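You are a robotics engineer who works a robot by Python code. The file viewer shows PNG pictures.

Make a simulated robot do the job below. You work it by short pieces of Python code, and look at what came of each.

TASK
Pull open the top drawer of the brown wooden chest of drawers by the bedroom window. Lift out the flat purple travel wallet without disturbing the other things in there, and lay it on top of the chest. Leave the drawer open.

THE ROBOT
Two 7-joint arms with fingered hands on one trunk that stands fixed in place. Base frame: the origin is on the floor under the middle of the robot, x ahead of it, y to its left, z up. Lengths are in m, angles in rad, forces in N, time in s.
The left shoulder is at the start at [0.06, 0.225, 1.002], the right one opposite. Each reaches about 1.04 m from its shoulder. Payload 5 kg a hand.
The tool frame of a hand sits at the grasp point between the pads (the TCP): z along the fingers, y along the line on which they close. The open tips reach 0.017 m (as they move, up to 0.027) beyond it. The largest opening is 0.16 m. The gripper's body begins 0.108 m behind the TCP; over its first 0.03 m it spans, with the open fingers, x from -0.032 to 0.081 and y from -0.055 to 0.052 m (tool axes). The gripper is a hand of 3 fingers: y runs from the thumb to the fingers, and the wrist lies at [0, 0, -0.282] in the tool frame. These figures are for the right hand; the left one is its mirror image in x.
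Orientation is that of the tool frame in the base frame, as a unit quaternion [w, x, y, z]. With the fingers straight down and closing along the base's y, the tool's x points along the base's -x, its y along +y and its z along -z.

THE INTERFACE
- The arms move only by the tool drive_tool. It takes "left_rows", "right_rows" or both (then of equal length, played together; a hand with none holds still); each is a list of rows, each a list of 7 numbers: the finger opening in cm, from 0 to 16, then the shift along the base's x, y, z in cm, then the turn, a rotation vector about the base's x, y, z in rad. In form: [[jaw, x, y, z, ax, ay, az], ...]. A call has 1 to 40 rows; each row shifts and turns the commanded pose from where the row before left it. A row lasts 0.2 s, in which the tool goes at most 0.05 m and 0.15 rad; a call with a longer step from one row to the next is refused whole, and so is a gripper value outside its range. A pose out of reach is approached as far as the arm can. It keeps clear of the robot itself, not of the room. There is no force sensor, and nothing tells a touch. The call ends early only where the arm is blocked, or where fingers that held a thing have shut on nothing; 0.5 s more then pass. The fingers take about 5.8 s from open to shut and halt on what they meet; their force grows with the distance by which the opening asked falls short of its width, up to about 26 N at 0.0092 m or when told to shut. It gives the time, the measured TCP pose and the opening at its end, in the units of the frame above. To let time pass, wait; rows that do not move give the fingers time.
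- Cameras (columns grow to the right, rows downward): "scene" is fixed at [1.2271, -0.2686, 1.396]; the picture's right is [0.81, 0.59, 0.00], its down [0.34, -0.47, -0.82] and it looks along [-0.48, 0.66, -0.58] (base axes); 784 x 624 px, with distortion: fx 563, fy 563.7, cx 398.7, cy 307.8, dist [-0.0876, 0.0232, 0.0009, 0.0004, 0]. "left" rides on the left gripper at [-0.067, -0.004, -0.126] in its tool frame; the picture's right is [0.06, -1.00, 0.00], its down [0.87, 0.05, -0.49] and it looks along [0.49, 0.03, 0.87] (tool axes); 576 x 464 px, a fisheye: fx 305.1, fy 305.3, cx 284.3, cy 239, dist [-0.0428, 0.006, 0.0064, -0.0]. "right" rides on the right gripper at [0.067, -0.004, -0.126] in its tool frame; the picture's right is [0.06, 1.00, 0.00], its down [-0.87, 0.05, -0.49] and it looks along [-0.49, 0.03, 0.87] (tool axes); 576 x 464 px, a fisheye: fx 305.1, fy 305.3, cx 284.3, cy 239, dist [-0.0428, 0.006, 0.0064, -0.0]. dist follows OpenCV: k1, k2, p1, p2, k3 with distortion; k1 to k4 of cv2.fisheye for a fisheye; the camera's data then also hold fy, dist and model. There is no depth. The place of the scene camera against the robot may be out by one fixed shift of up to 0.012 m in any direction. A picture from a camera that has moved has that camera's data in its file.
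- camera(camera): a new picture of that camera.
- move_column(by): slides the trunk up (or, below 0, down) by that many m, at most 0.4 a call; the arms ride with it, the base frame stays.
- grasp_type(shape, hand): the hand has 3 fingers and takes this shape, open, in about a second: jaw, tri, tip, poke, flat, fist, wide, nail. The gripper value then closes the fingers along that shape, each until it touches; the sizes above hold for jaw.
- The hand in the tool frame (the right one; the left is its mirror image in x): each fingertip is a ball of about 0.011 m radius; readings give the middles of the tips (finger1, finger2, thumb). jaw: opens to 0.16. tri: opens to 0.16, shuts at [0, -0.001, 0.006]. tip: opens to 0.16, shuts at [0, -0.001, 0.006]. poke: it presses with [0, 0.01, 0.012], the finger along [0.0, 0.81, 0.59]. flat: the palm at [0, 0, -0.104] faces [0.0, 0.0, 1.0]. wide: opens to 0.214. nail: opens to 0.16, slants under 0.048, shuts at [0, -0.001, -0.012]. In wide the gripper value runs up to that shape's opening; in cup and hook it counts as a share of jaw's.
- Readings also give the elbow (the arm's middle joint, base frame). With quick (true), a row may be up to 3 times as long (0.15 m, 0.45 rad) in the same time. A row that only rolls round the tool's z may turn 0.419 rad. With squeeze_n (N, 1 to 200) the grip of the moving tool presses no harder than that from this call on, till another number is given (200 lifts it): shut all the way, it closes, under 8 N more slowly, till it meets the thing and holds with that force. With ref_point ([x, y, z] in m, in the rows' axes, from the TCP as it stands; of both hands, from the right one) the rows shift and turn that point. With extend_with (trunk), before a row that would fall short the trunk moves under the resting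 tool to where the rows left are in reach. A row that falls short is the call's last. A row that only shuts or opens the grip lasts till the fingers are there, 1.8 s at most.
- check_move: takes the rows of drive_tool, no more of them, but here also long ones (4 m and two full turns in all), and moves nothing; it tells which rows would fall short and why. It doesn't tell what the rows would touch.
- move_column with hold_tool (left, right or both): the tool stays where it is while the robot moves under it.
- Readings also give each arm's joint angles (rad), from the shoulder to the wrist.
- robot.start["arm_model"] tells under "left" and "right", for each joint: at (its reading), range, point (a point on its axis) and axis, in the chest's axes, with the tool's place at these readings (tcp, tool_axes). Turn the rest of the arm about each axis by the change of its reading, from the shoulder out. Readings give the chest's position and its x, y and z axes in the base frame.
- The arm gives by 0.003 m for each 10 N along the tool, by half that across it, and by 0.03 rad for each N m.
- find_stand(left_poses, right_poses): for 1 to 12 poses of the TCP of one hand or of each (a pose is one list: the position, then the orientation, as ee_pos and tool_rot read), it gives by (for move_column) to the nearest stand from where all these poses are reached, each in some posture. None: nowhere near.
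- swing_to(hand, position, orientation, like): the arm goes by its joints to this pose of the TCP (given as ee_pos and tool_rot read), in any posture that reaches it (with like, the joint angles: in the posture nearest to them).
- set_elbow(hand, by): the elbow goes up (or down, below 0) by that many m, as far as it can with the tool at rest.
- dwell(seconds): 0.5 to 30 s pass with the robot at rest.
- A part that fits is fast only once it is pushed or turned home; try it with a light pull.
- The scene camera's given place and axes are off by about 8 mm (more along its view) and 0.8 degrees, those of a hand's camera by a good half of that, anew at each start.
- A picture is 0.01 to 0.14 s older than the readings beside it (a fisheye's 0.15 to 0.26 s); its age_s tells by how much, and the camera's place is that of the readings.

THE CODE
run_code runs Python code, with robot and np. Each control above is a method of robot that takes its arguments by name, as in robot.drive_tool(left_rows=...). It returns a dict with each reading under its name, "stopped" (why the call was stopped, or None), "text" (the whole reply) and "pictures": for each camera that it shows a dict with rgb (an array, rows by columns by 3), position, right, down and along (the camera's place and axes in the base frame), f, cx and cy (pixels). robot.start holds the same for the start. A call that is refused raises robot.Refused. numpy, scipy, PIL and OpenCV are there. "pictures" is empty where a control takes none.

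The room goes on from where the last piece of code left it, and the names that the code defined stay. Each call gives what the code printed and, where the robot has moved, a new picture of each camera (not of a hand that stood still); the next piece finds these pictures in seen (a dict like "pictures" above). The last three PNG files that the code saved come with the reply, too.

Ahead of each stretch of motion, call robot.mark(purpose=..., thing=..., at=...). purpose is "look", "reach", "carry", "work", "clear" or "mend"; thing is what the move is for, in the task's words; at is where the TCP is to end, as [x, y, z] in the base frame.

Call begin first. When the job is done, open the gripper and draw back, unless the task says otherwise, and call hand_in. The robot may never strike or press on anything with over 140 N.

Request:
begin()

```text
The code runs in /workdir/runs/start0.
time_s: 0.0
left_ee_pos: [0.3777, 0.3749, 0.9997]
left_tool_rot: [0.0, 0.0, 1.0, 0.0]
left_gripper_width: 0.1599
left_shape: jaw
left_fingertips: [[-0.0155, 0.0916, 0.0063], [0.0153, 0.0911, 0.0059], [0.0004, -0.0921, 0.0054]]
left_joint angles: [0.251, -0.155, 0.098, 2.087, -0.754, 1.391, 1.154]
left_elbow: [0.0388, 0.3566, 1.3832]
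right_ee_pos: [0.5644, 0.0062, 1.0042]
right_tool_rot: [0.0, 0.0, 1.0, -0.001]
right_gripper_width: 0.1601
right_shape: jaw
right_fingertips: [[0.0149, 0.0899, 0.0067], [-0.0147, 0.0895, 0.0072], [0.0003, -0.0917, 0.0053]]
right_joint angles: [-0.597, 0.606, -0.061, 1.424, -0.731, 1.557, -1.389]
right_elbow: [0.2767, -0.1955, 1.3419]
trunk travel left (down, up): [-0.39, 0.2]
chest position: [0.0001, 0.0004, 1.0028]
chest axes: [[1.0, 0.0, -0.0001], [0.0, 1.0, -0.0001], [0.0001, 0.0001, 1.0]]
at 0 s; pictures: scene, right, left
```

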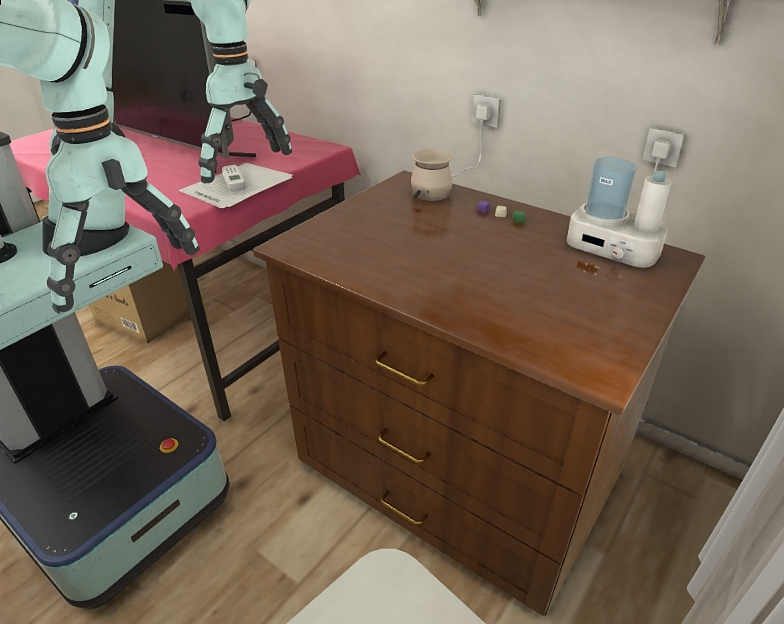

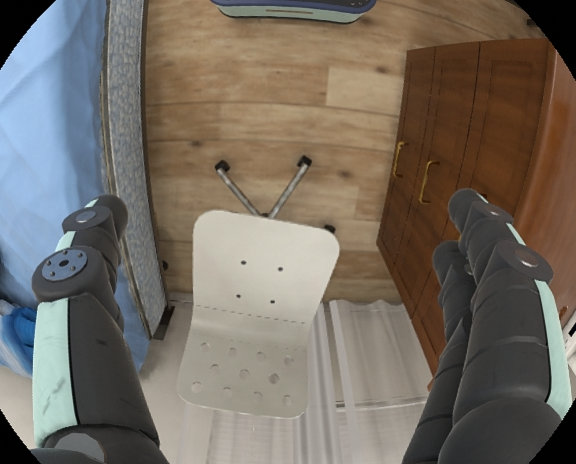

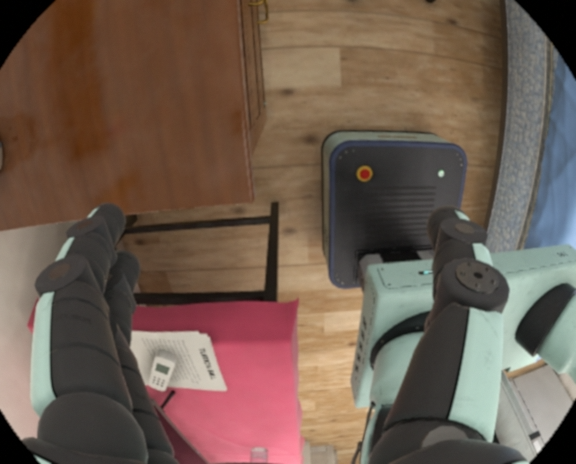

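```python
import cv2, json
from PIL import Image
S=robot.start
print(S.keys())
for k,p in S['pictures'].items():
    print(k,{a:(b if a!='rgb' else b.shape) for a,b in p.items()})
print(S['arm_model'])
def crop(p,box,sc,name):
    im=Image.fromarray(p['rgb']).crop(box); im=im.resize((int(im.width*sc),int(im.height*sc)),Image.BICUBIC); im.save(name)
crop(S['pictures']['scene'],(240,230,520,540),4,'a.png')
crop(S['pictures']['right'],(360,20,576,320),4,'b.png')
crop(S['pictures']['left'],(100,0,340,240),4,'c.png')
```

```text
dict_keys(['stopped', 'text', 'time_s', 'left_ee_pos', 'left_tool_rot', 'left_gripper_width', 'left_shape', 'left_fingertips', 'left_joint angles', 'left_elbow', 'right_ee_pos', 'right_tool_rot', 'right_gripper_width', 'right_shape', 'right_fingertips', 'right_joint angles', 'right_elbow', 'trunk travel left (down, up)', 'chest position', 'chest axes', 'pictures', 'arm_model'])
scene {'position': array([ 1.2271, -0.2686,  1.396 ]), 'right': array([0.8086, 0.5884, 0.    ]), 'down': array([ 0.3403, -0.4676, -0.8158]), 'along': array([-0.48  ,  0.6597, -0.5783]), 'f': 563.0, 'cx': 398.7, 'cy': 307.8, 'fy': 563.7, 'dist': array([-0.0876,  0.0232,  0.0009,  0.0004,  0.    ]), 'model': 'radial', 'age_s': 0.022, 'rgb': (624, 784, 3)}
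right {'position': array([0.4987, 0.0031, 1.1281]), 'right': array([-6.160e-02,  9.981e-01,  3.000e-04]), 'down': array([0.8697, 0.0535, 0.4907]), 'along': array([ 0.4898,  0.0305, -0.8713]), 'f': 305.1, 'cx': 284.3, 'cy': 239.0, 'fy': 305.3, 'dist': array([-0.0428,  0.006 ,  0.0064, -0.    ]), 'model': 'fisheye', 'age_s': 0.181, 'rgb': (464, 576, 3)}
left {'position': array([0.4453, 0.3702, 1.1282]), 'right': array([-6.39e-02, -9.98e-01,  8.00e-04]), 'down': array([-0.8692,  0.056 ,  0.4913]), 'along': array([-0.4904,  0.0307, -0.871 ]), 'f': 305.1, 'cx': 284.3, 'cy': 239.0, 'fy': 305.3, 'dist': array([-0.0428,  0.006 ,  0.0064, -0.    ]), 'model': 'fisheye', 'age_s': 0.195, 'rgb': (464, 576, 3)}
{'left': {'at': [0.2515, -0.15586, 0.09704, 2.08811, -0.75451, 1.39085, 1.15384], 'range': [[-2.25147, 2.25147], [-1.46608, 2.05949], [-2.56563, 2.56563], [0.03491, 2.56563], [-2.86234, 2.86234], [-2.86234, 2.86234], [-3.00197, 3.00197]], 'point': [[0.06, 0.1662, -0.1603], [0.0599, 0.2247, 0.0001], [0.0418, 0.2612, 0.1135], [0.0375, 0.3538, 0.3818], [0.1556, 0.37, 0.372], [0.3774, 0.3747, 0.2796], [0.3774, 0.3747, 0.2096]], 'axis': [[-0.0001, 0.3428, 0.9394], [-0.2488, 0.9099, -0.332], [0.1503, -0.3024, -0.9413], [-0.155, 0.9331, -0.3245], [-0.923, -0.0196, 0.3843], [-0.3505, 0.7919, 0.5001], [0.0, 0.0001, 1.0]], 'slides': [False, False, False, False, False, False, False], 'tcp': [0.3774, 0.3746, -0.0021], 'tool_axes': [[-1.0, 0.0001, 0.0], [0.0001, 1.0, -0.0001], [0.0, -0.0001, -1.0]]}, 'right': {'at': [-0.5962, 0.60563, -0.06109, 1.42401, -0.73147, 1.55771, -1.38911], 'range': [[-2.25147, 2.25147], [-1.46608, 2.05949], [-2.56563, 2.56563], [0.03491, 2.56563], [-2.86234, 2.86234], [-2.86234, 2.86234], [-3.00197, 3.00197]], 'point': [[0.06, -0.1663, -0.1604], [0.0599, -0.2249,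 0.0001], [0.1167, -0.2227, 0.1063], [0.2769, -0.195, 0.339], [0.3785, -0.1324, 0.3458], [0.5646, 0.0062, 0.2834], [0.5647, 0.0062, 0.2134]], 'axis': [[0.0001, 0.343, -0.9394], [-0.5616, 0.7773, 0.2838], [0.471, 0.0183, 0.8819], [-0.519, 0.8142, 0.2603], [0.7746, 0.5767, -0.2598], [-0.1561, 0.8518, -0.5001], [0.0002, 0.0001, -1.0]], 'slides': [False, False, False, False, False, False, False], 'tcp': [0.5647, 0.0062, 0.0017], 'tool_axes': [[-1.0, 0.0003, -0.0002], [0.0003, 1.0, 0.0001], [0.0002, 0.0001, -1.0]]}}
at 0 s; pictures: a.png, b.png, c.png
```

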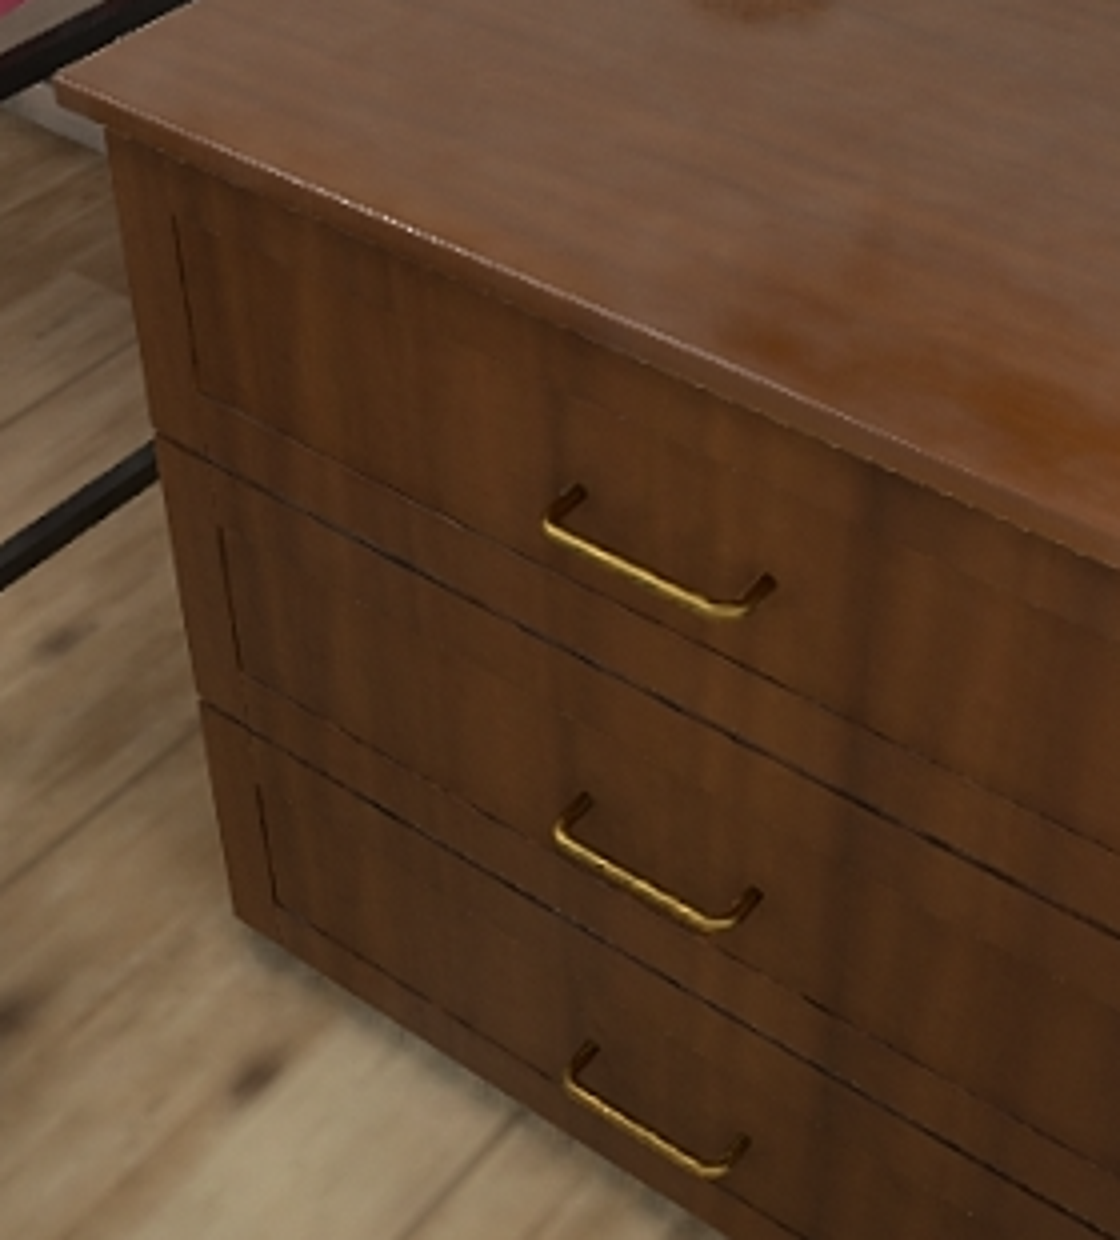

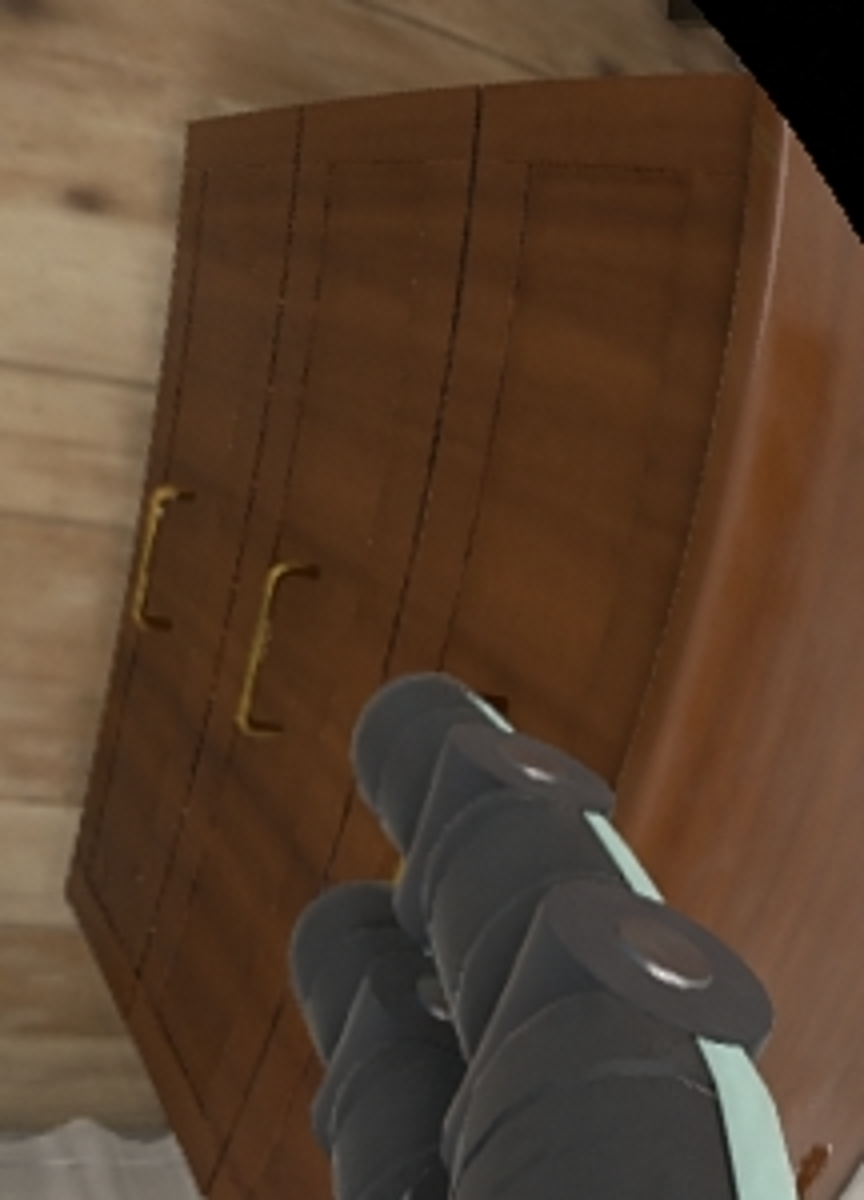

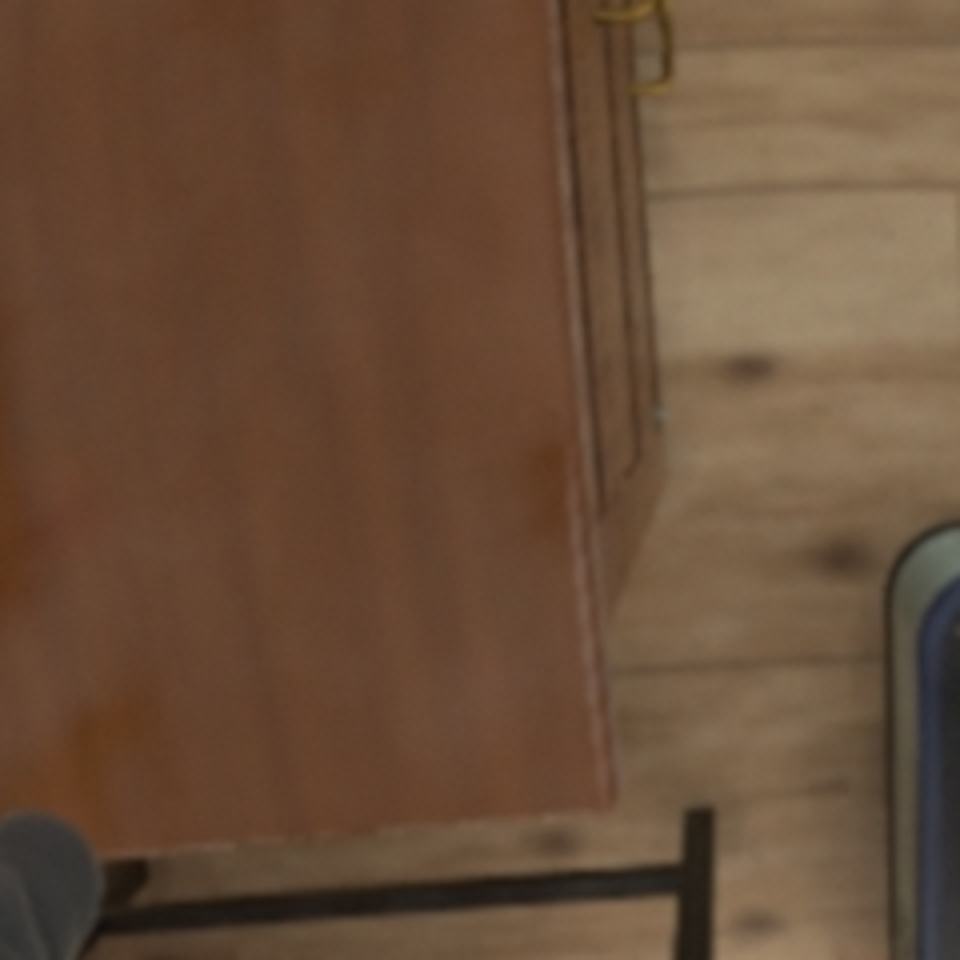

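```python
def ray(p,u,v):
    K=np.array([[p['f'],0,p['cx']],[0,p['fy'],p['cy']],[0,0,1.]])
    pt=np.array([[[u,v]]],float)
    if p['model']=='fisheye': x,y=cv2.fisheye.undistortPoints(pt,K,np.array(p['dist'],float))[0,0]
    else: x,y=cv2.undistortPoints(pt,K,np.array(p['dist'],float))[0,0]
    d=x*np.array(p['right'])+y*np.array(p['down'])+np.array(p['along'])
    return np.array(p['position']),d/np.linalg.norm(d)
def proj(p,X):
    K=np.array([[p['f'],0,p['cx']],[0,p['fy'],p['cy']],[0,0,1.]])
    R=np.array([p['right'],p['down'],p['along']]); X=np.atleast_2d(X).astype(float)
    c=(X-p['position'])@R.T
    if p['model']=='fisheye': uv,_=cv2.fisheye.projectPoints(c[None],np.zeros(3),np.zeros(3),K,np.array(p['dist'],float))
    else: uv,_=cv2.projectPoints(c[None],np.zeros(3),np.zeros(3),K,np.array(p['dist'],float))
    return uv.reshape(-1,2)
def tri(*rs):
    A=np.zeros((3,3));b=np.zeros(3)
    for o,d in rs:
        M=np.eye(3)-np.outer(d,d);A+=M;b+=M@o
    X=np.linalg.solve(A,b)
    return X.round(4),[round(float(np.linalg.norm(np.cross(X-o,d))),4) for o,d in rs]
def onpl(p,u,v,val,ax=2):
    o,d=ray(p,u,v); return (o+d*(val-o[ax])/d[ax]).round(4)
P=S['pictures'];sc,ri,le=P['scene'],P['right'],P['left']
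a=lambda x,y:ray(sc,240+(x+.5)/4-.5,230+(y+.5)/4-.5)
b=lambda x,y:ray(ri,360+(x+.5)/4-.5,20+(y+.5)/4-.5)
c=lambda x,y:ray(le,100+(x+.5)/4-.5,(y+.5)/4-.5)
print('top corner',tri(a(55,76),c(612,805)))
print('mid handle L',tri(a(562,830),b(277,572)),'R',tri(a(722,925),b(245,728)))
print('mid handle base L',tri(a(586,797),b(317,572)),'R',tri(a(757,893),b(280,727)))
print('low handle L',tri(a(570,1078),b(160,493)),'R',tri(a(716,1172),b(140,622)))
print('top handle base L',tri(a(578,490),b(507,704)),tri(a(578,490),b(507,704),c(595,17)))
print('top handle L',tri(a(548,520),c(657,8)))
print('bottom corner',tri(a(236,912),b(189,124)))
print('drawer split', tri(a(156,432),b(480,87)),tri(a(200,699),b(302,105)))
print('far bottom', tri(ray(sc,545,614),b(67,893)))
```

```text
top corner (array([0.3114, 0.4233, 0.7804]), [0.0075, 0.0075])
mid handle L (array([0.6597, 0.4234, 0.3788]), [0.0124, 0.0124]) R (array([0.7765, 0.4219, 0.3806]), [0.0102, 0.0102])
mid handle base L (array([0.6546, 0.4556, 0.3768]), [0.011, 0.011]) R (array([0.7761, 0.4576, 0.3719]), [0.0114, 0.0114])
low handle L (array([0.6571, 0.4249, 0.1355]), [0.0133, 0.0133]) R (array([0.7758, 0.4239, 0.138 ]), [0.0113, 0.0113])
top handle base L (array([0.6558, 0.4566, 0.6169]), [0.0086, 0.0086]) (array([0.6357, 0.4426, 0.6134]), [0.0302, 0.0181, 0.0447])
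top handle L (array([0.6255, 0.4207, 0.6003]), [0.0355, 0.0355])
bottom corner (array([0.3041, 0.4573, 0.0192]), [0.0139, 0.0139])
drawer split (array([0.3027, 0.4614, 0.487 ]), [0.0111, 0.0111]) (array([0.3019, 0.4603, 0.2458]), [0.0125, 0.0125])
far bottom (array([1.1266, 0.46  , 0.0121]), [0.0133, 0.0133])
at 0 s; pictures: none, as the robot has not moved
```

```python
from scipy.spatial.transform import Rotation as Ro
def q2R(q): return Ro.from_quat([q[1],q[2],q[3],q[0]])
def R2q(R): q=R.as_quat(); return [float(q[3]),float(q[0]),float(q[1]),float(q[2])]
R0=q2R([0,0,1,0])
def ori(tilt,yaw): return Ro.from_euler('z',yaw,degrees=True)*Ro.from_euler('x',90-tilt,degrees=True)*R0
for hand in ['left','right']:
  for tilt in [0,15,30]:
    for yaw in [0,-15]:
        q=R2q(ori(tilt,yaw))
        poses=[[0.716,y,0.617]+q for y in (0.43,0.3,0.1,0.03)]
        r=robot.find_stand(**{hand+'_poses':poses})
        print(hand,tilt,yaw,r['text'][:200])
crop(sc,(20,80,320,330),4,'a.png')
crop(sc,(380,130,720,430),3.5,'b.png')
crop(ri,(160,140,400,440),4,'c.png')
```

```text
left 0 0 by: None
left 0 -15 by: None
left 15 0 by: None
left 15 -15 by: None
left 30 0 by: None
left 30 -15 by: None
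right 0 0 by: None
right 0 -15 by: -0.3
right 15 0 by: None
right 15 -15 by: -0.3
right 30 0 by: None
right 30 -15 by: None
at 0 s; pictures: scene, a.png, b.png, c.png
```

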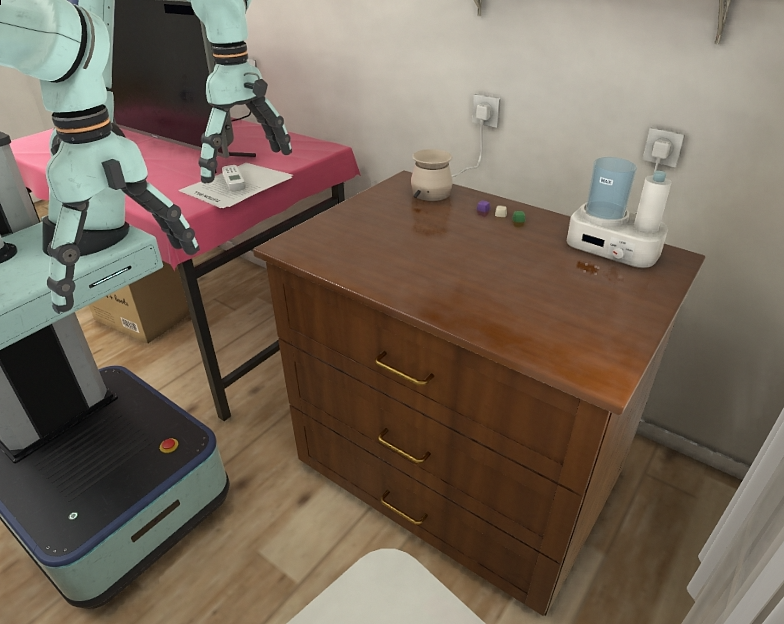

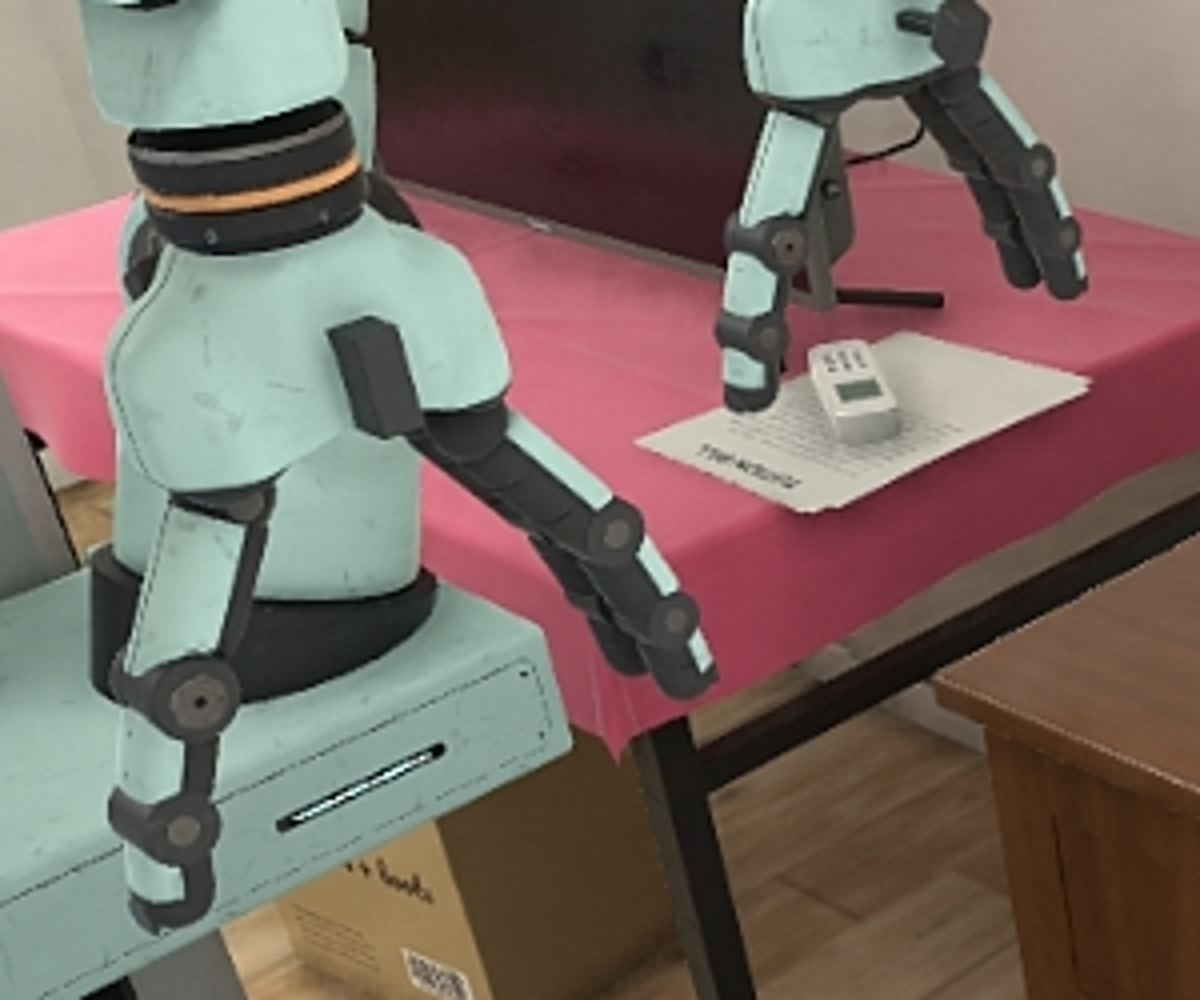

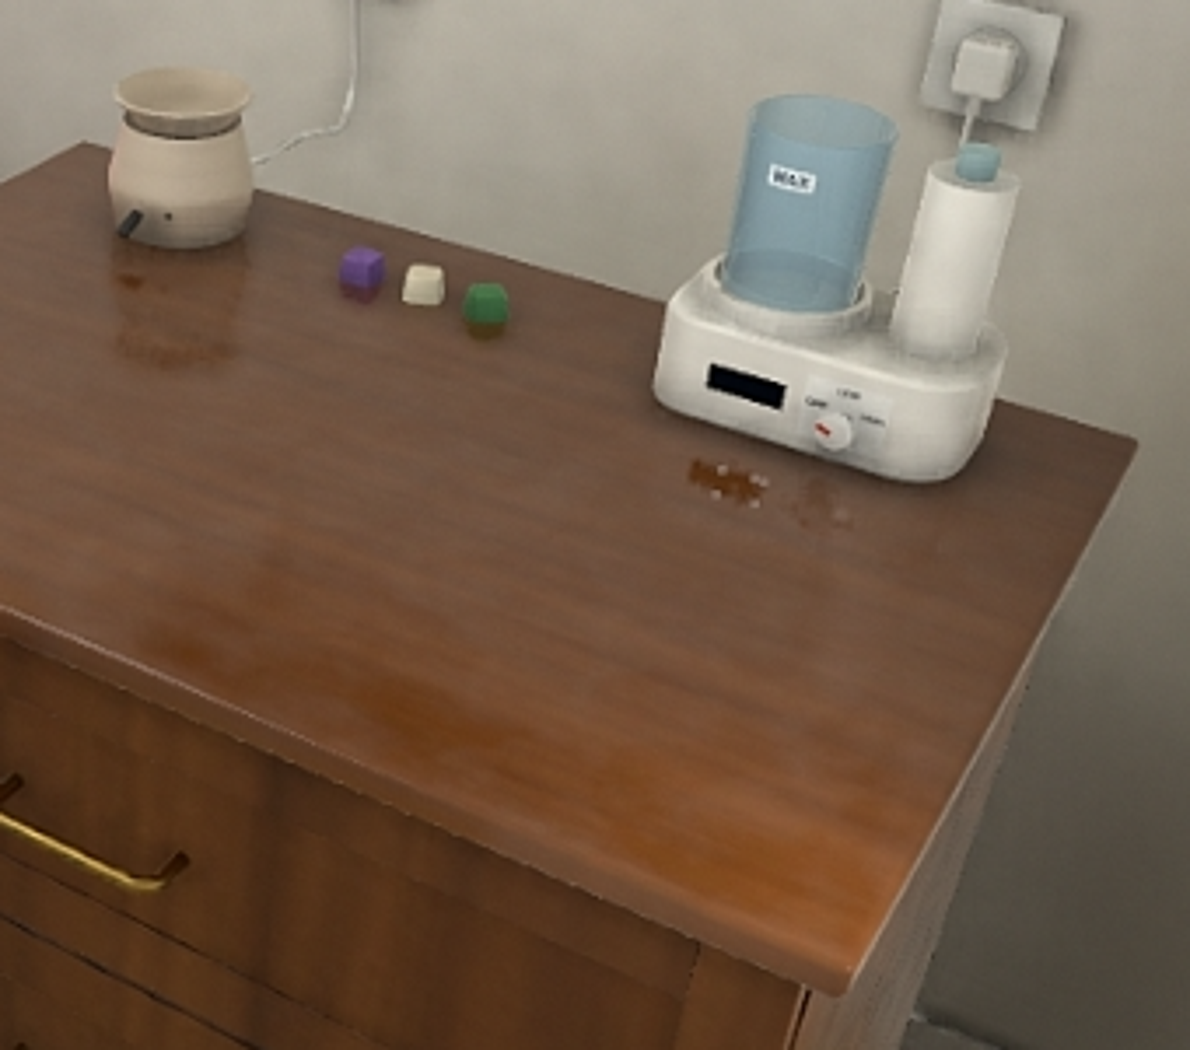

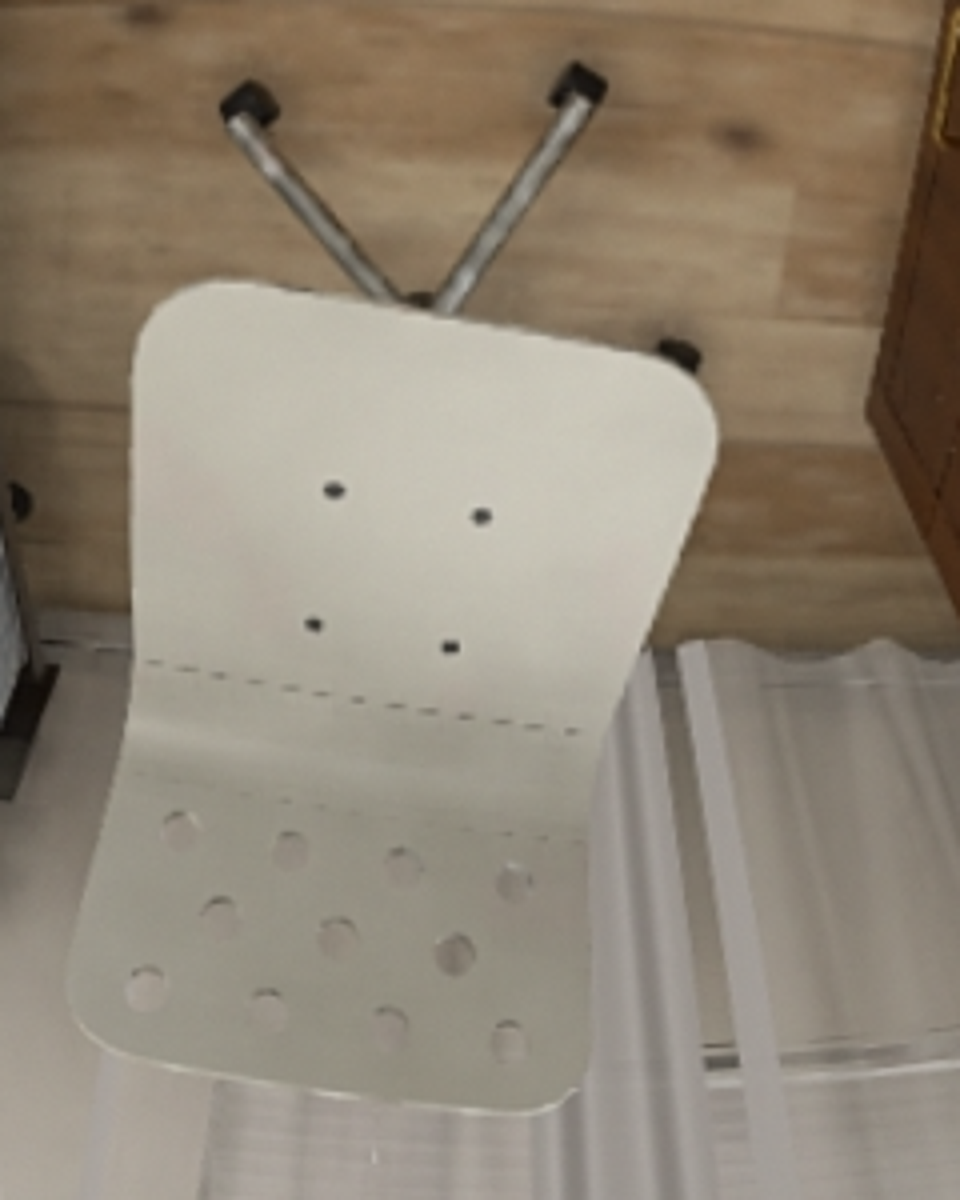

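```python
from scipy.optimize import least_squares
def adj(p,d):
    q=dict(p); R=Ro.from_rotvec(d[3:]); q['position']=np.array(p['position'])+d[:3]
    for k in('right','down','along'): q[k]=R.apply(np.array(p[k]))
    return q
def px(x0,y0,s): return lambda x,y:(x0+(x+.5)/s-.5,y0+(y+.5)/s-.5)
A=px(240,230,4);B=px(360,20,4);C=px(100,0,4);A2=px(20,80,4);A3=px(380,130,3.5)
def tips(r,h): return np.array(r[h+'_ee_pos'])+q2R(r[h+'_tool_rot']).apply(np.array(r[h+'_fingertips']))
tl,tr=tips(S,'left'),tips(S,'right')
print((proj(sc,tl)-[20,80])*4+1.5,(proj(sc,tr)-[20,80])*4+1.5)
known=[(tl[0],A2(1066,280)),(tl[1],A2(1020,270)),(tl[2],A2(750,391)),(tr[0],A2(628,647)),(tr[1],A2(685,670)),(tr[2],A2(171,898))]
names=['xc','yf','yaw','w','ztop','oy','ox','depth','z0','z1','z2','hb','hy','hw','rec','zh0','zh1','zh2']
x0=[.715,.455,0,.412,.78,.03,.01,.6,.015,.246,.487,.06,.03,.058,.004,.135,.377,.617]
def model(g):
    G=dict(zip(names,g)); R=Ro.from_euler('z',G['yaw'])
    f=lambda x,y,z:R.apply([x,y,z])+[G['xc'],G['yf'],0]
    w=G['w'];W=w+G['ox']
    o=[(f(-W,-G['oy'],G['ztop']),{'s':A(55,76),'l':C(606,805)}),
       (f(W,-G['oy'],G['ztop']),{'s':A3(850,972)}),
       (f(W,G['depth'],G['ztop']),{'s':A3(1138,440)}),
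       (f(-W,G['depth'],G['ztop']),{'s':A3(85,141)}),
       (f(-w,0,G['z0']),{'s':A(236,912),'r':B(189,124)}),
       (f(w,0,G['z0']),{'s':(545,614),'r':B(67,893)}),
       (f(-w,0,G['z1']),{'s':A(200,699),'r':B(302,105)}),
       (f(-w,0,G['z2']),{'s':A(156,432),'r':B(480,87)}),
       (f(-G['hb'],G['rec'],G['zh2']),{'s':A(578,490),'r':B(507,704)}),
       (f(G['hb'],G['rec'],G['zh2']),{'s':A(769,579)}),
       (f(-G['hb'],G['rec'],G['zh1']),{'s':A(586,797),'r':B(317,572)}),
       (f(G['hb'],G['rec'],G['zh1']),{'s':A(757,893),'r':B(280,727)}),
       (f(-G['hb'],G['rec'],G['zh0']),{'s':A(592,1046),'r':B(192,495)}),
       (f(G['hb'],G['rec'],G['zh0']),{'s':A(745,1141),'r':B(170,624)}),
       (f(-G['hw'],-G['hy'],G['zh2']),{'s':A(551,522)}),
       (f(G['hw'],-G['hy'],G['zh2']),{'s':A(733,611)}),
       (f(-G['hw'],-G['hy'],G['zh1']),{'s':A(562,831),'r':B(277,572)}),
       (f(G['hw'],-G['hy'],G['zh1']),{'s':A(722,925),'r':B(245,726)}),
       (f(-G['hw'],-G['hy'],G['zh0']),{'s':A(571,1079),'r':B(160,494)}),
       (f(G['hw'],-G['hy'],G['zh0']),{'s':A(714,1172),'r':B(140,620)})]
    return o
def res(x):
    cams={'s':adj(sc,x[:6]),'r':adj(ri,x[6:12]),'l':adj(le,x[12:18])}
    r=list(x[:3]/.008)+list(x[3:6]/.01)+list(x[6:9]/.003)+list(x[9:12]/.006)+list(x[12:15]/.003)+list(x[15:18]/.006)
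    for X,uv in known: r+=list((proj(cams['s'],X)[0]-uv)/1.2)
    for X,ob in model(x[18:36]):
        for k,uv in ob.items(): r+=list((proj(cams[k],X)[0]-uv)/0.7)
    for X,ob in [(x[36:39],{'s':(168.5,443),'l':(364.5,174)}),(x[39:42],{'s':(73,515.5),'l':(441,173.5)})]:
        for k,uv in ob.items(): r+=list((proj(cams[k],X)[0]-uv)/1.)
    return np.array(r)
sol=least_squares(res,np.r_[np.zeros(18),x0,.2,.15,.3,.2,-.1,.3])
print(sol.fun.round(1)); print(sol.x[:18].round(4).reshape(3,6)); G=dict(zip(names,sol.x[18:36].round(4)));print(G, sol.x[36:])
cov=np.linalg.inv(sol.jac.T@sol.jac);print(np.sqrt(np.diag(cov))[18:36].round(4))
dS=sol.x[:6]; scA=adj(sc,dS); riA=adj(ri,sol.x[6:12]); leA=adj(le,sol.x[12:18])
print('chair corner',tri(ray(scA,388,548),ray(riA,*px(160,140,4)(700,385))))
print('table corner',tri(ray(scA,172,222),ray(leA,295,303)))
print('trunk corner',tri(ray(scA,155,237),ray(leA,368,266)))
```

```text
[[1034.65455715  316.24728765]
 [ 991.67179156  303.5606833 ]
 [ 715.53476168  428.1677846 ]] [[588.84693888 701.66662041]
 [637.65774508 727.73867754]
 [120.7070206  954.55711643]]
[ 0.2 -1.9 -1.2 -0.4 -0.   0.5  0.2 -0.8 -1.2 -0.1 -0.9 -0.4 -0.3 -0.2
  0.1 -0.2  0.3  0.  -0.1  0.1  0.5 -0.4  0.  -0.5  0.4  1.  -1.3  1.4
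 -0.  -0.6  0.1  0.5  0.   0.1  0.3 -0.1 -0.4 -0.  -0.1 -0.5  0.1 -0.1
  0.6  0.1 -0.5  0.8  0.5  0.6  0.1 -0.1 -0.1  0.5  0.1 -0.2 -0.3 -0.4
  0.8 -0.5 -1.4 -0.3  0.6  0.2  0.4  0.4 -0.5  0.1 -0.1 -0.2 -0.2  1.3
  0.4  0.2  0.2  0.2  0.1 -0.2 -0.2  0.4 -0.4 -0.4 -0.3 -0.3 -0.6  0.2
  0.7 -0.6  0.1 -0.4  0.2 -1.1 -0.7  0.4  0.4  0.   0.1 -0.2 -0.1 -0.7
  0.   0.   0.   0.   0.   0.   0.   0. ]
[[ 0.0016 -0.0156 -0.0095 -0.0043 -0.      0.0048]
 [ 0.0006 -0.0024 -0.0037 -0.0004 -0.0053 -0.0022]
 [-0.0008 -0.0006  0.0003 -0.0014  0.0018  0.0003]]
{'xc': np.float64(0.7184), 'yf': np.float64(0.442), 'yaw': np.float64(0.0007), 'w': np.float64(0.4094), 'ztop': np.float64(0.7503), 'oy': np.float64(0.0187), 'ox': np.float64(0.0168), 'depth': np.float64(0.5717), 'z0': np.float64(0.0156), 'z1': np.float64(0.2458), 'z2': np.float64(0.4869), 'hb': np.float64(0.0608), 'hy': np.float64(0.0333), 'hw': np.float64(0.0577), 'rec': np.float64(-0.0031), 'zh0': np.float64(0.1329), 'zh1': np.float64(0.3738), 'zh2': np.float64(0.6141)} [ 0.16337471  0.14061303  0.25802806  0.16296695 -0.13294869  0.25175874]
[0.0022 0.0041 0.0038 0.003  0.0034 0.0026 0.0018 0.0048 0.009  0.0073
 0.0055 0.0007 0.0021 0.0007 0.002  0.0071 0.0052 0.0036]
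chair corner (array([0.8729, 0.1573, 0.4414]), [0.0044, 0.0044])
table corner (array([0.1151, 0.3596, 0.7842]), [0.0218, 0.0218])
trunk corner (array([0.2004, 0.2612, 0.8144]), [0.0193, 0.0193])
at 0 s; pictures: none, as the robot has not moved
```

```python
for hand in ['right','left']:
  for tilt in [10,20,30]:
    for yaw in [-10,-20,-30]:
        q=R2q(ori(tilt,yaw))
        poses=[[0.718,y,0.614]+q for y in (0.42,0.3,0.1,0.03)]
        r=robot.find_stand(**{hand+'_poses':poses})
        print(hand,tilt,yaw,r['text'][:200])
for z in (.7,.75,.8):
    print(z,'trunk',onpl(leA,368,266,z),onpl(scA,155,237,z),'table',onpl(leA,295,303,z),onpl(scA,174,226,z),'paper',onpl(leA,226,390,z),onpl(scA,179,190,z))
crop(le,(100,180,576,464),2.5,'a.png')
```

```text
right 10 -10 by: -0.3
right 10 -20 by: -0.3
right 10 -30 by: -0.3
right 20 -10 by: None
right 20 -20 by: -0.2
right 20 -30 by: -0.2
right 30 -10 by: None
right 30 -20 by: -0.2
right 30 -30 by: -0.2
left 10 -10 by: None
left 10 -20 by: None
left 10 -30 by: -0.2
left 20 -10 by: None
left 20 -20 by: None
left 20 -30 by: -0.2
left 30 -10 by: None
left 30 -20 by: None
left 30 -30 by: -0.1
0.7 trunk [0.1383 0.2407 0.7   ] [-0.0444  0.3707  0.7   ] table [0.0639 0.3729 0.7   ] [-0.0559  0.438   0.7   ] paper [-0.2442  0.5666  0.7   ] [-0.2496  0.5923  0.7   ]
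0.75 trunk [0.174  0.2557 0.75  ] [0.0483 0.323  0.75  ] table [0.1083 0.3725 0.75  ] [0.0377 0.3854 0.75  ] paper [-0.1638  0.5436  0.75  ] [-0.142   0.5285  0.75  ]
0.8 trunk [0.2097 0.2708 0.8   ] [0.1411 0.2753 0.8   ] table [0.1528 0.3721 0.8   ] [0.1312 0.3328 0.8   ] paper [-0.0835  0.5207  0.8   ] [-0.0343  0.4647  0.8   ]
at 0 s; pictures: scene, a.png
```

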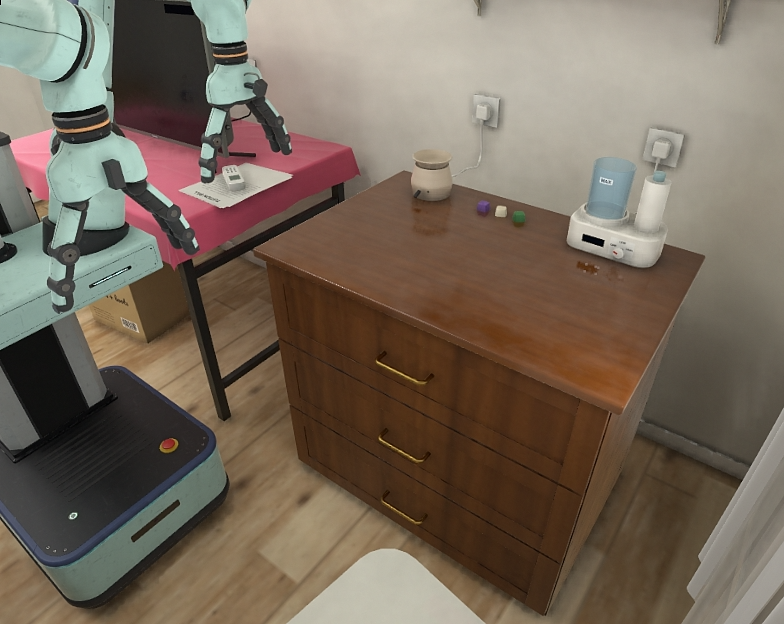

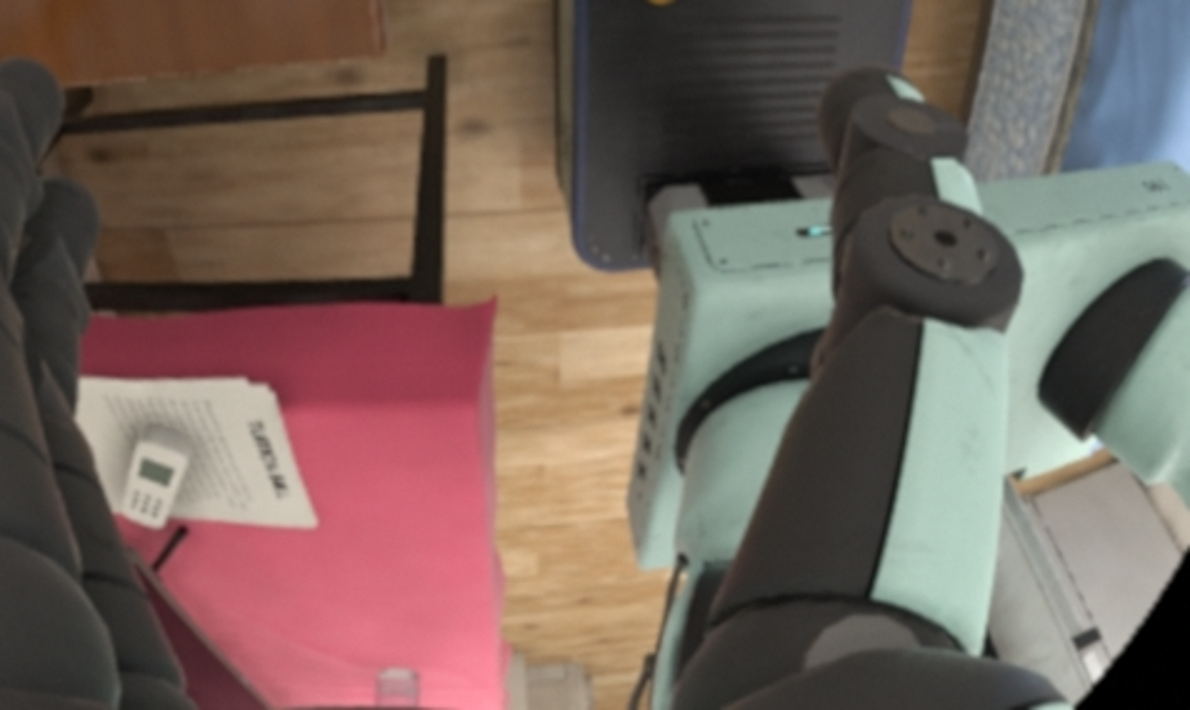

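```python
AM=S['arm_model']
def fk(h,q,cz):
    m=AM[h];R=np.eye(3);t=np.zeros(3);pts=[]
    for i in range(7):
        p=np.array(m['point'][i]);ax=np.array(m['axis'][i]);ax=ax/np.linalg.norm(ax)
        pts.append(R@p+t)
        Ri=Ro.from_rotvec(ax*(q[i]-m['at'][i])).as_matrix()
        t=t+R@(p-Ri@p);R=R@Ri
    off=np.array([0,0,cz])
    return R@np.array(m['tcp'])+t+off, Ro.from_matrix(R@np.array(m['tool_axes']).T), np.array(pts)+off
def ik(h,p,R,q0,cz):
    rg=np.array(AM[h]['range'])
    def f(q):
        pp,RR,_=fk(h,q,cz); return np.r_[(pp-p)*100,(RR*R.inv()).as_rotvec()*30,(q-q0)*.3]
    s=least_squares(f,np.clip(q0,rg[:,0]+1e-3,rg[:,1]-1e-3),bounds=(rg[:,0],rg[:,1]))
    return s.x,np.linalg.norm(s.fun[:6])
def ori(tilt,yaw): return Ro.from_euler('x',-tilt,degrees=True)*Ro.from_euler('z',yaw,degrees=True)*Ro.from_euler('x',90,degrees=True)*R0
np.set_printoptions(suppress=True,precision=4,linewidth=160)
for dz,tilt,yaw in[(-.25,18,-18),(-.22,20,-20)]:
    Rg=ori(tilt,yaw);cz=1.0028+dz
    q=np.array(S['right_joint angles']);p0=np.array(S['right_ee_pos'])+[0,0,dz]
    pg=np.array([.718,.416,.612]);pre=pg-Rg.apply([0,0,.09])
    rv=(Rg*R0.inv()).as_rotvec()
    path=[(p0+(pre-p0)*s,Ro.from_rotvec(rv*s)*R0) for s in np.linspace(0,1,9)[1:]]+[(pg,Rg)]+[(pg-[0,d,0],Rg) for d in(.1,.2,.3,.4,.45)]
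    for p,R in path:
        q,e=ik('right',p,R,q,cz);pts=fk('right',q,cz)[2];print(p.round(3),q.round(2),round(e,2),pts[3].round(2),pts[5].round(2))
    print(robot.find_stand(right_poses=[list(p)+R2q(R) for p,R in path[-8:]])['text'])
```

```text
[0.58  0.047 0.74 ] [-0.55  0.62 -0.01  1.45 -0.58  1.36 -1.31] 0.0 [ 0.29 -0.2   1.09] [0.57 0.   1.02]
[0.596 0.088 0.725] [-0.49  0.64  0.05  1.48 -0.44  1.15 -1.25] 0.0 [ 0.3  -0.21  1.08] [0.57 0.   0.99]
[0.612 0.129 0.711] [-0.43  0.68  0.12  1.51 -0.29  0.93 -1.22] 0.0 [ 0.32 -0.21  1.07] [0.58 0.   0.96]
[0.627 0.17  0.696] [-0.35  0.74  0.21  1.54 -0.15  0.71 -1.22] 0.0 [ 0.34 -0.22  1.05] [0.58 0.01 0.92]
[0.643 0.211 0.682] [-0.25  0.82  0.35  1.55 -0.04  0.49 -1.23] 0.0 [ 0.37 -0.22  1.02] [0.59 0.02 0.88]
[0.659 0.252 0.667] [-0.14  0.95  0.51  1.55  0.03  0.29 -1.26] 0.0 [ 0.4  -0.23  0.97] [0.59 0.03 0.83]
[0.674 0.294 0.653] [-0.04  1.13  0.69  1.51  0.03  0.11 -1.31] 0.0 [ 0.43 -0.24  0.9 ] [0.6  0.05 0.78]
[0.69  0.335 0.638] [ 0.03  1.36  0.88  1.42 -0.04 -0.   -1.37] 0.0 [ 0.46 -0.23  0.82] [0.6  0.08 0.72]
[0.718 0.416 0.612] [-0.16  1.53  0.86  1.06 -0.08  0.12 -1.41] 0.0 [ 0.45 -0.13  0.78] [0.63 0.16 0.69]
[0.718 0.316 0.612] [ 0.08  1.42  0.9   1.34 -0.1   0.08 -1.45] 0.0 [ 0.46 -0.24  0.79] [0.63 0.06 0.69]
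[0.718 0.216 0.612] [ 0.3   1.35  0.95  1.51 -0.14  0.13 -1.5 ] 0.0 [ 0.45 -0.33  0.79] [ 0.63 -0.04  0.69]
[0.718 0.116 0.612] [ 0.51  1.29  1.01  1.61 -0.18  0.25 -1.59] 0.0 [ 0.42 -0.41  0.78] [ 0.63 -0.14  0.69]
[0.718 0.016 0.612] [ 0.7   1.25  1.06  1.64 -0.23  0.43 -1.69] 0.0 [ 0.38 -0.47  0.78] [ 0.63 -0.24  0.69]
[ 0.718 -0.034  0.612] [ 0.79  1.23  1.09  1.62 -0.25  0.54 -1.75] 0.0 [ 0.36 -0.5   0.78] [ 0.63 -0.29  0.69]
by: -0.3
[0.58  0.047 0.766] [-0.55  0.62 -0.01  1.45 -0.58  1.35 -1.3 ] 0.0 [ 0.29 -0.2   1.12] [0.57 0.01 1.04]
[0.595 0.089 0.748] [-0.5   0.65  0.04  1.49 -0.44  1.13 -1.23] 0.0 [ 0.3  -0.2   1.11] [0.57 0.01 1.02]
[0.61 0.13 0.73] [-0.44  0.68  0.11  1.53 -0.3   0.9  -1.19] 0.0 [ 0.32 -0.21  1.09] [0.57 0.01 0.98]
[0.626 0.171 0.713] [-0.36  0.74  0.2   1.56 -0.17  0.66 -1.17] 0.0 [ 0.34 -0.21  1.08] [0.58 0.01 0.94]
[0.641 0.213 0.695] [-0.27  0.83  0.33  1.58 -0.07  0.43 -1.17] 0.0 [ 0.37 -0.22  1.05] [0.58 0.02 0.9 ]
[0.657 0.254 0.677] [-0.16  0.96  0.48  1.57 -0.02  0.22 -1.18] 0.0 [ 0.4  -0.22  1.  ] [0.58 0.04 0.84]
[0.672 0.295 0.659] [-0.07  1.14  0.65  1.53 -0.03  0.03 -1.21] 0.0 [ 0.43 -0.23  0.93] [0.59 0.06 0.79]
[0.687 0.337 0.641] [ 0.01  1.36  0.82  1.45 -0.11 -0.09 -1.25] 0.0 [ 0.46 -0.22  0.85] [0.59 0.09 0.73]
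[0.718 0.416 0.612] [-0.17  1.55  0.82  1.07 -0.15  0.05 -1.3 ] 0.0 [ 0.45 -0.13  0.8 ] [0.62 0.17 0.7 ]
[0.718 0.316 0.612] [ 0.07  1.44  0.86  1.35 -0.19  0.01 -1.33] 0.0 [ 0.46 -0.23  0.81] [0.62 0.07 0.7 ]
[0.718 0.216 0.612] [ 0.3   1.37  0.92  1.53 -0.24  0.05 -1.39] 0.0 [ 0.45 -0.33  0.81] [ 0.62 -0.03  0.7 ]
[0.718 0.116 0.612] [ 0.52  1.32  0.98  1.63 -0.29  0.17 -1.48] 0.0 [ 0.42 -0.41  0.8 ] [ 0.62 -0.13  0.7 ]
[0.718 0.016 0.612] [ 0.72  1.29  1.05  1.66 -0.34  0.35 -1.6 ] 0.0 [ 0.38 -0.47  0.79] [ 0.62 -0.23  0.7 ]
[ 0.718 -0.034  0.612] [ 0.81  1.28  1.09  1.65 -0.36  0.46 -1.67] 0.0 [ 0.35 -0.5   0.79] [ 0.62 -0.28  0.7 ]
by: -0.3
at 0 s; pictures: scene
```

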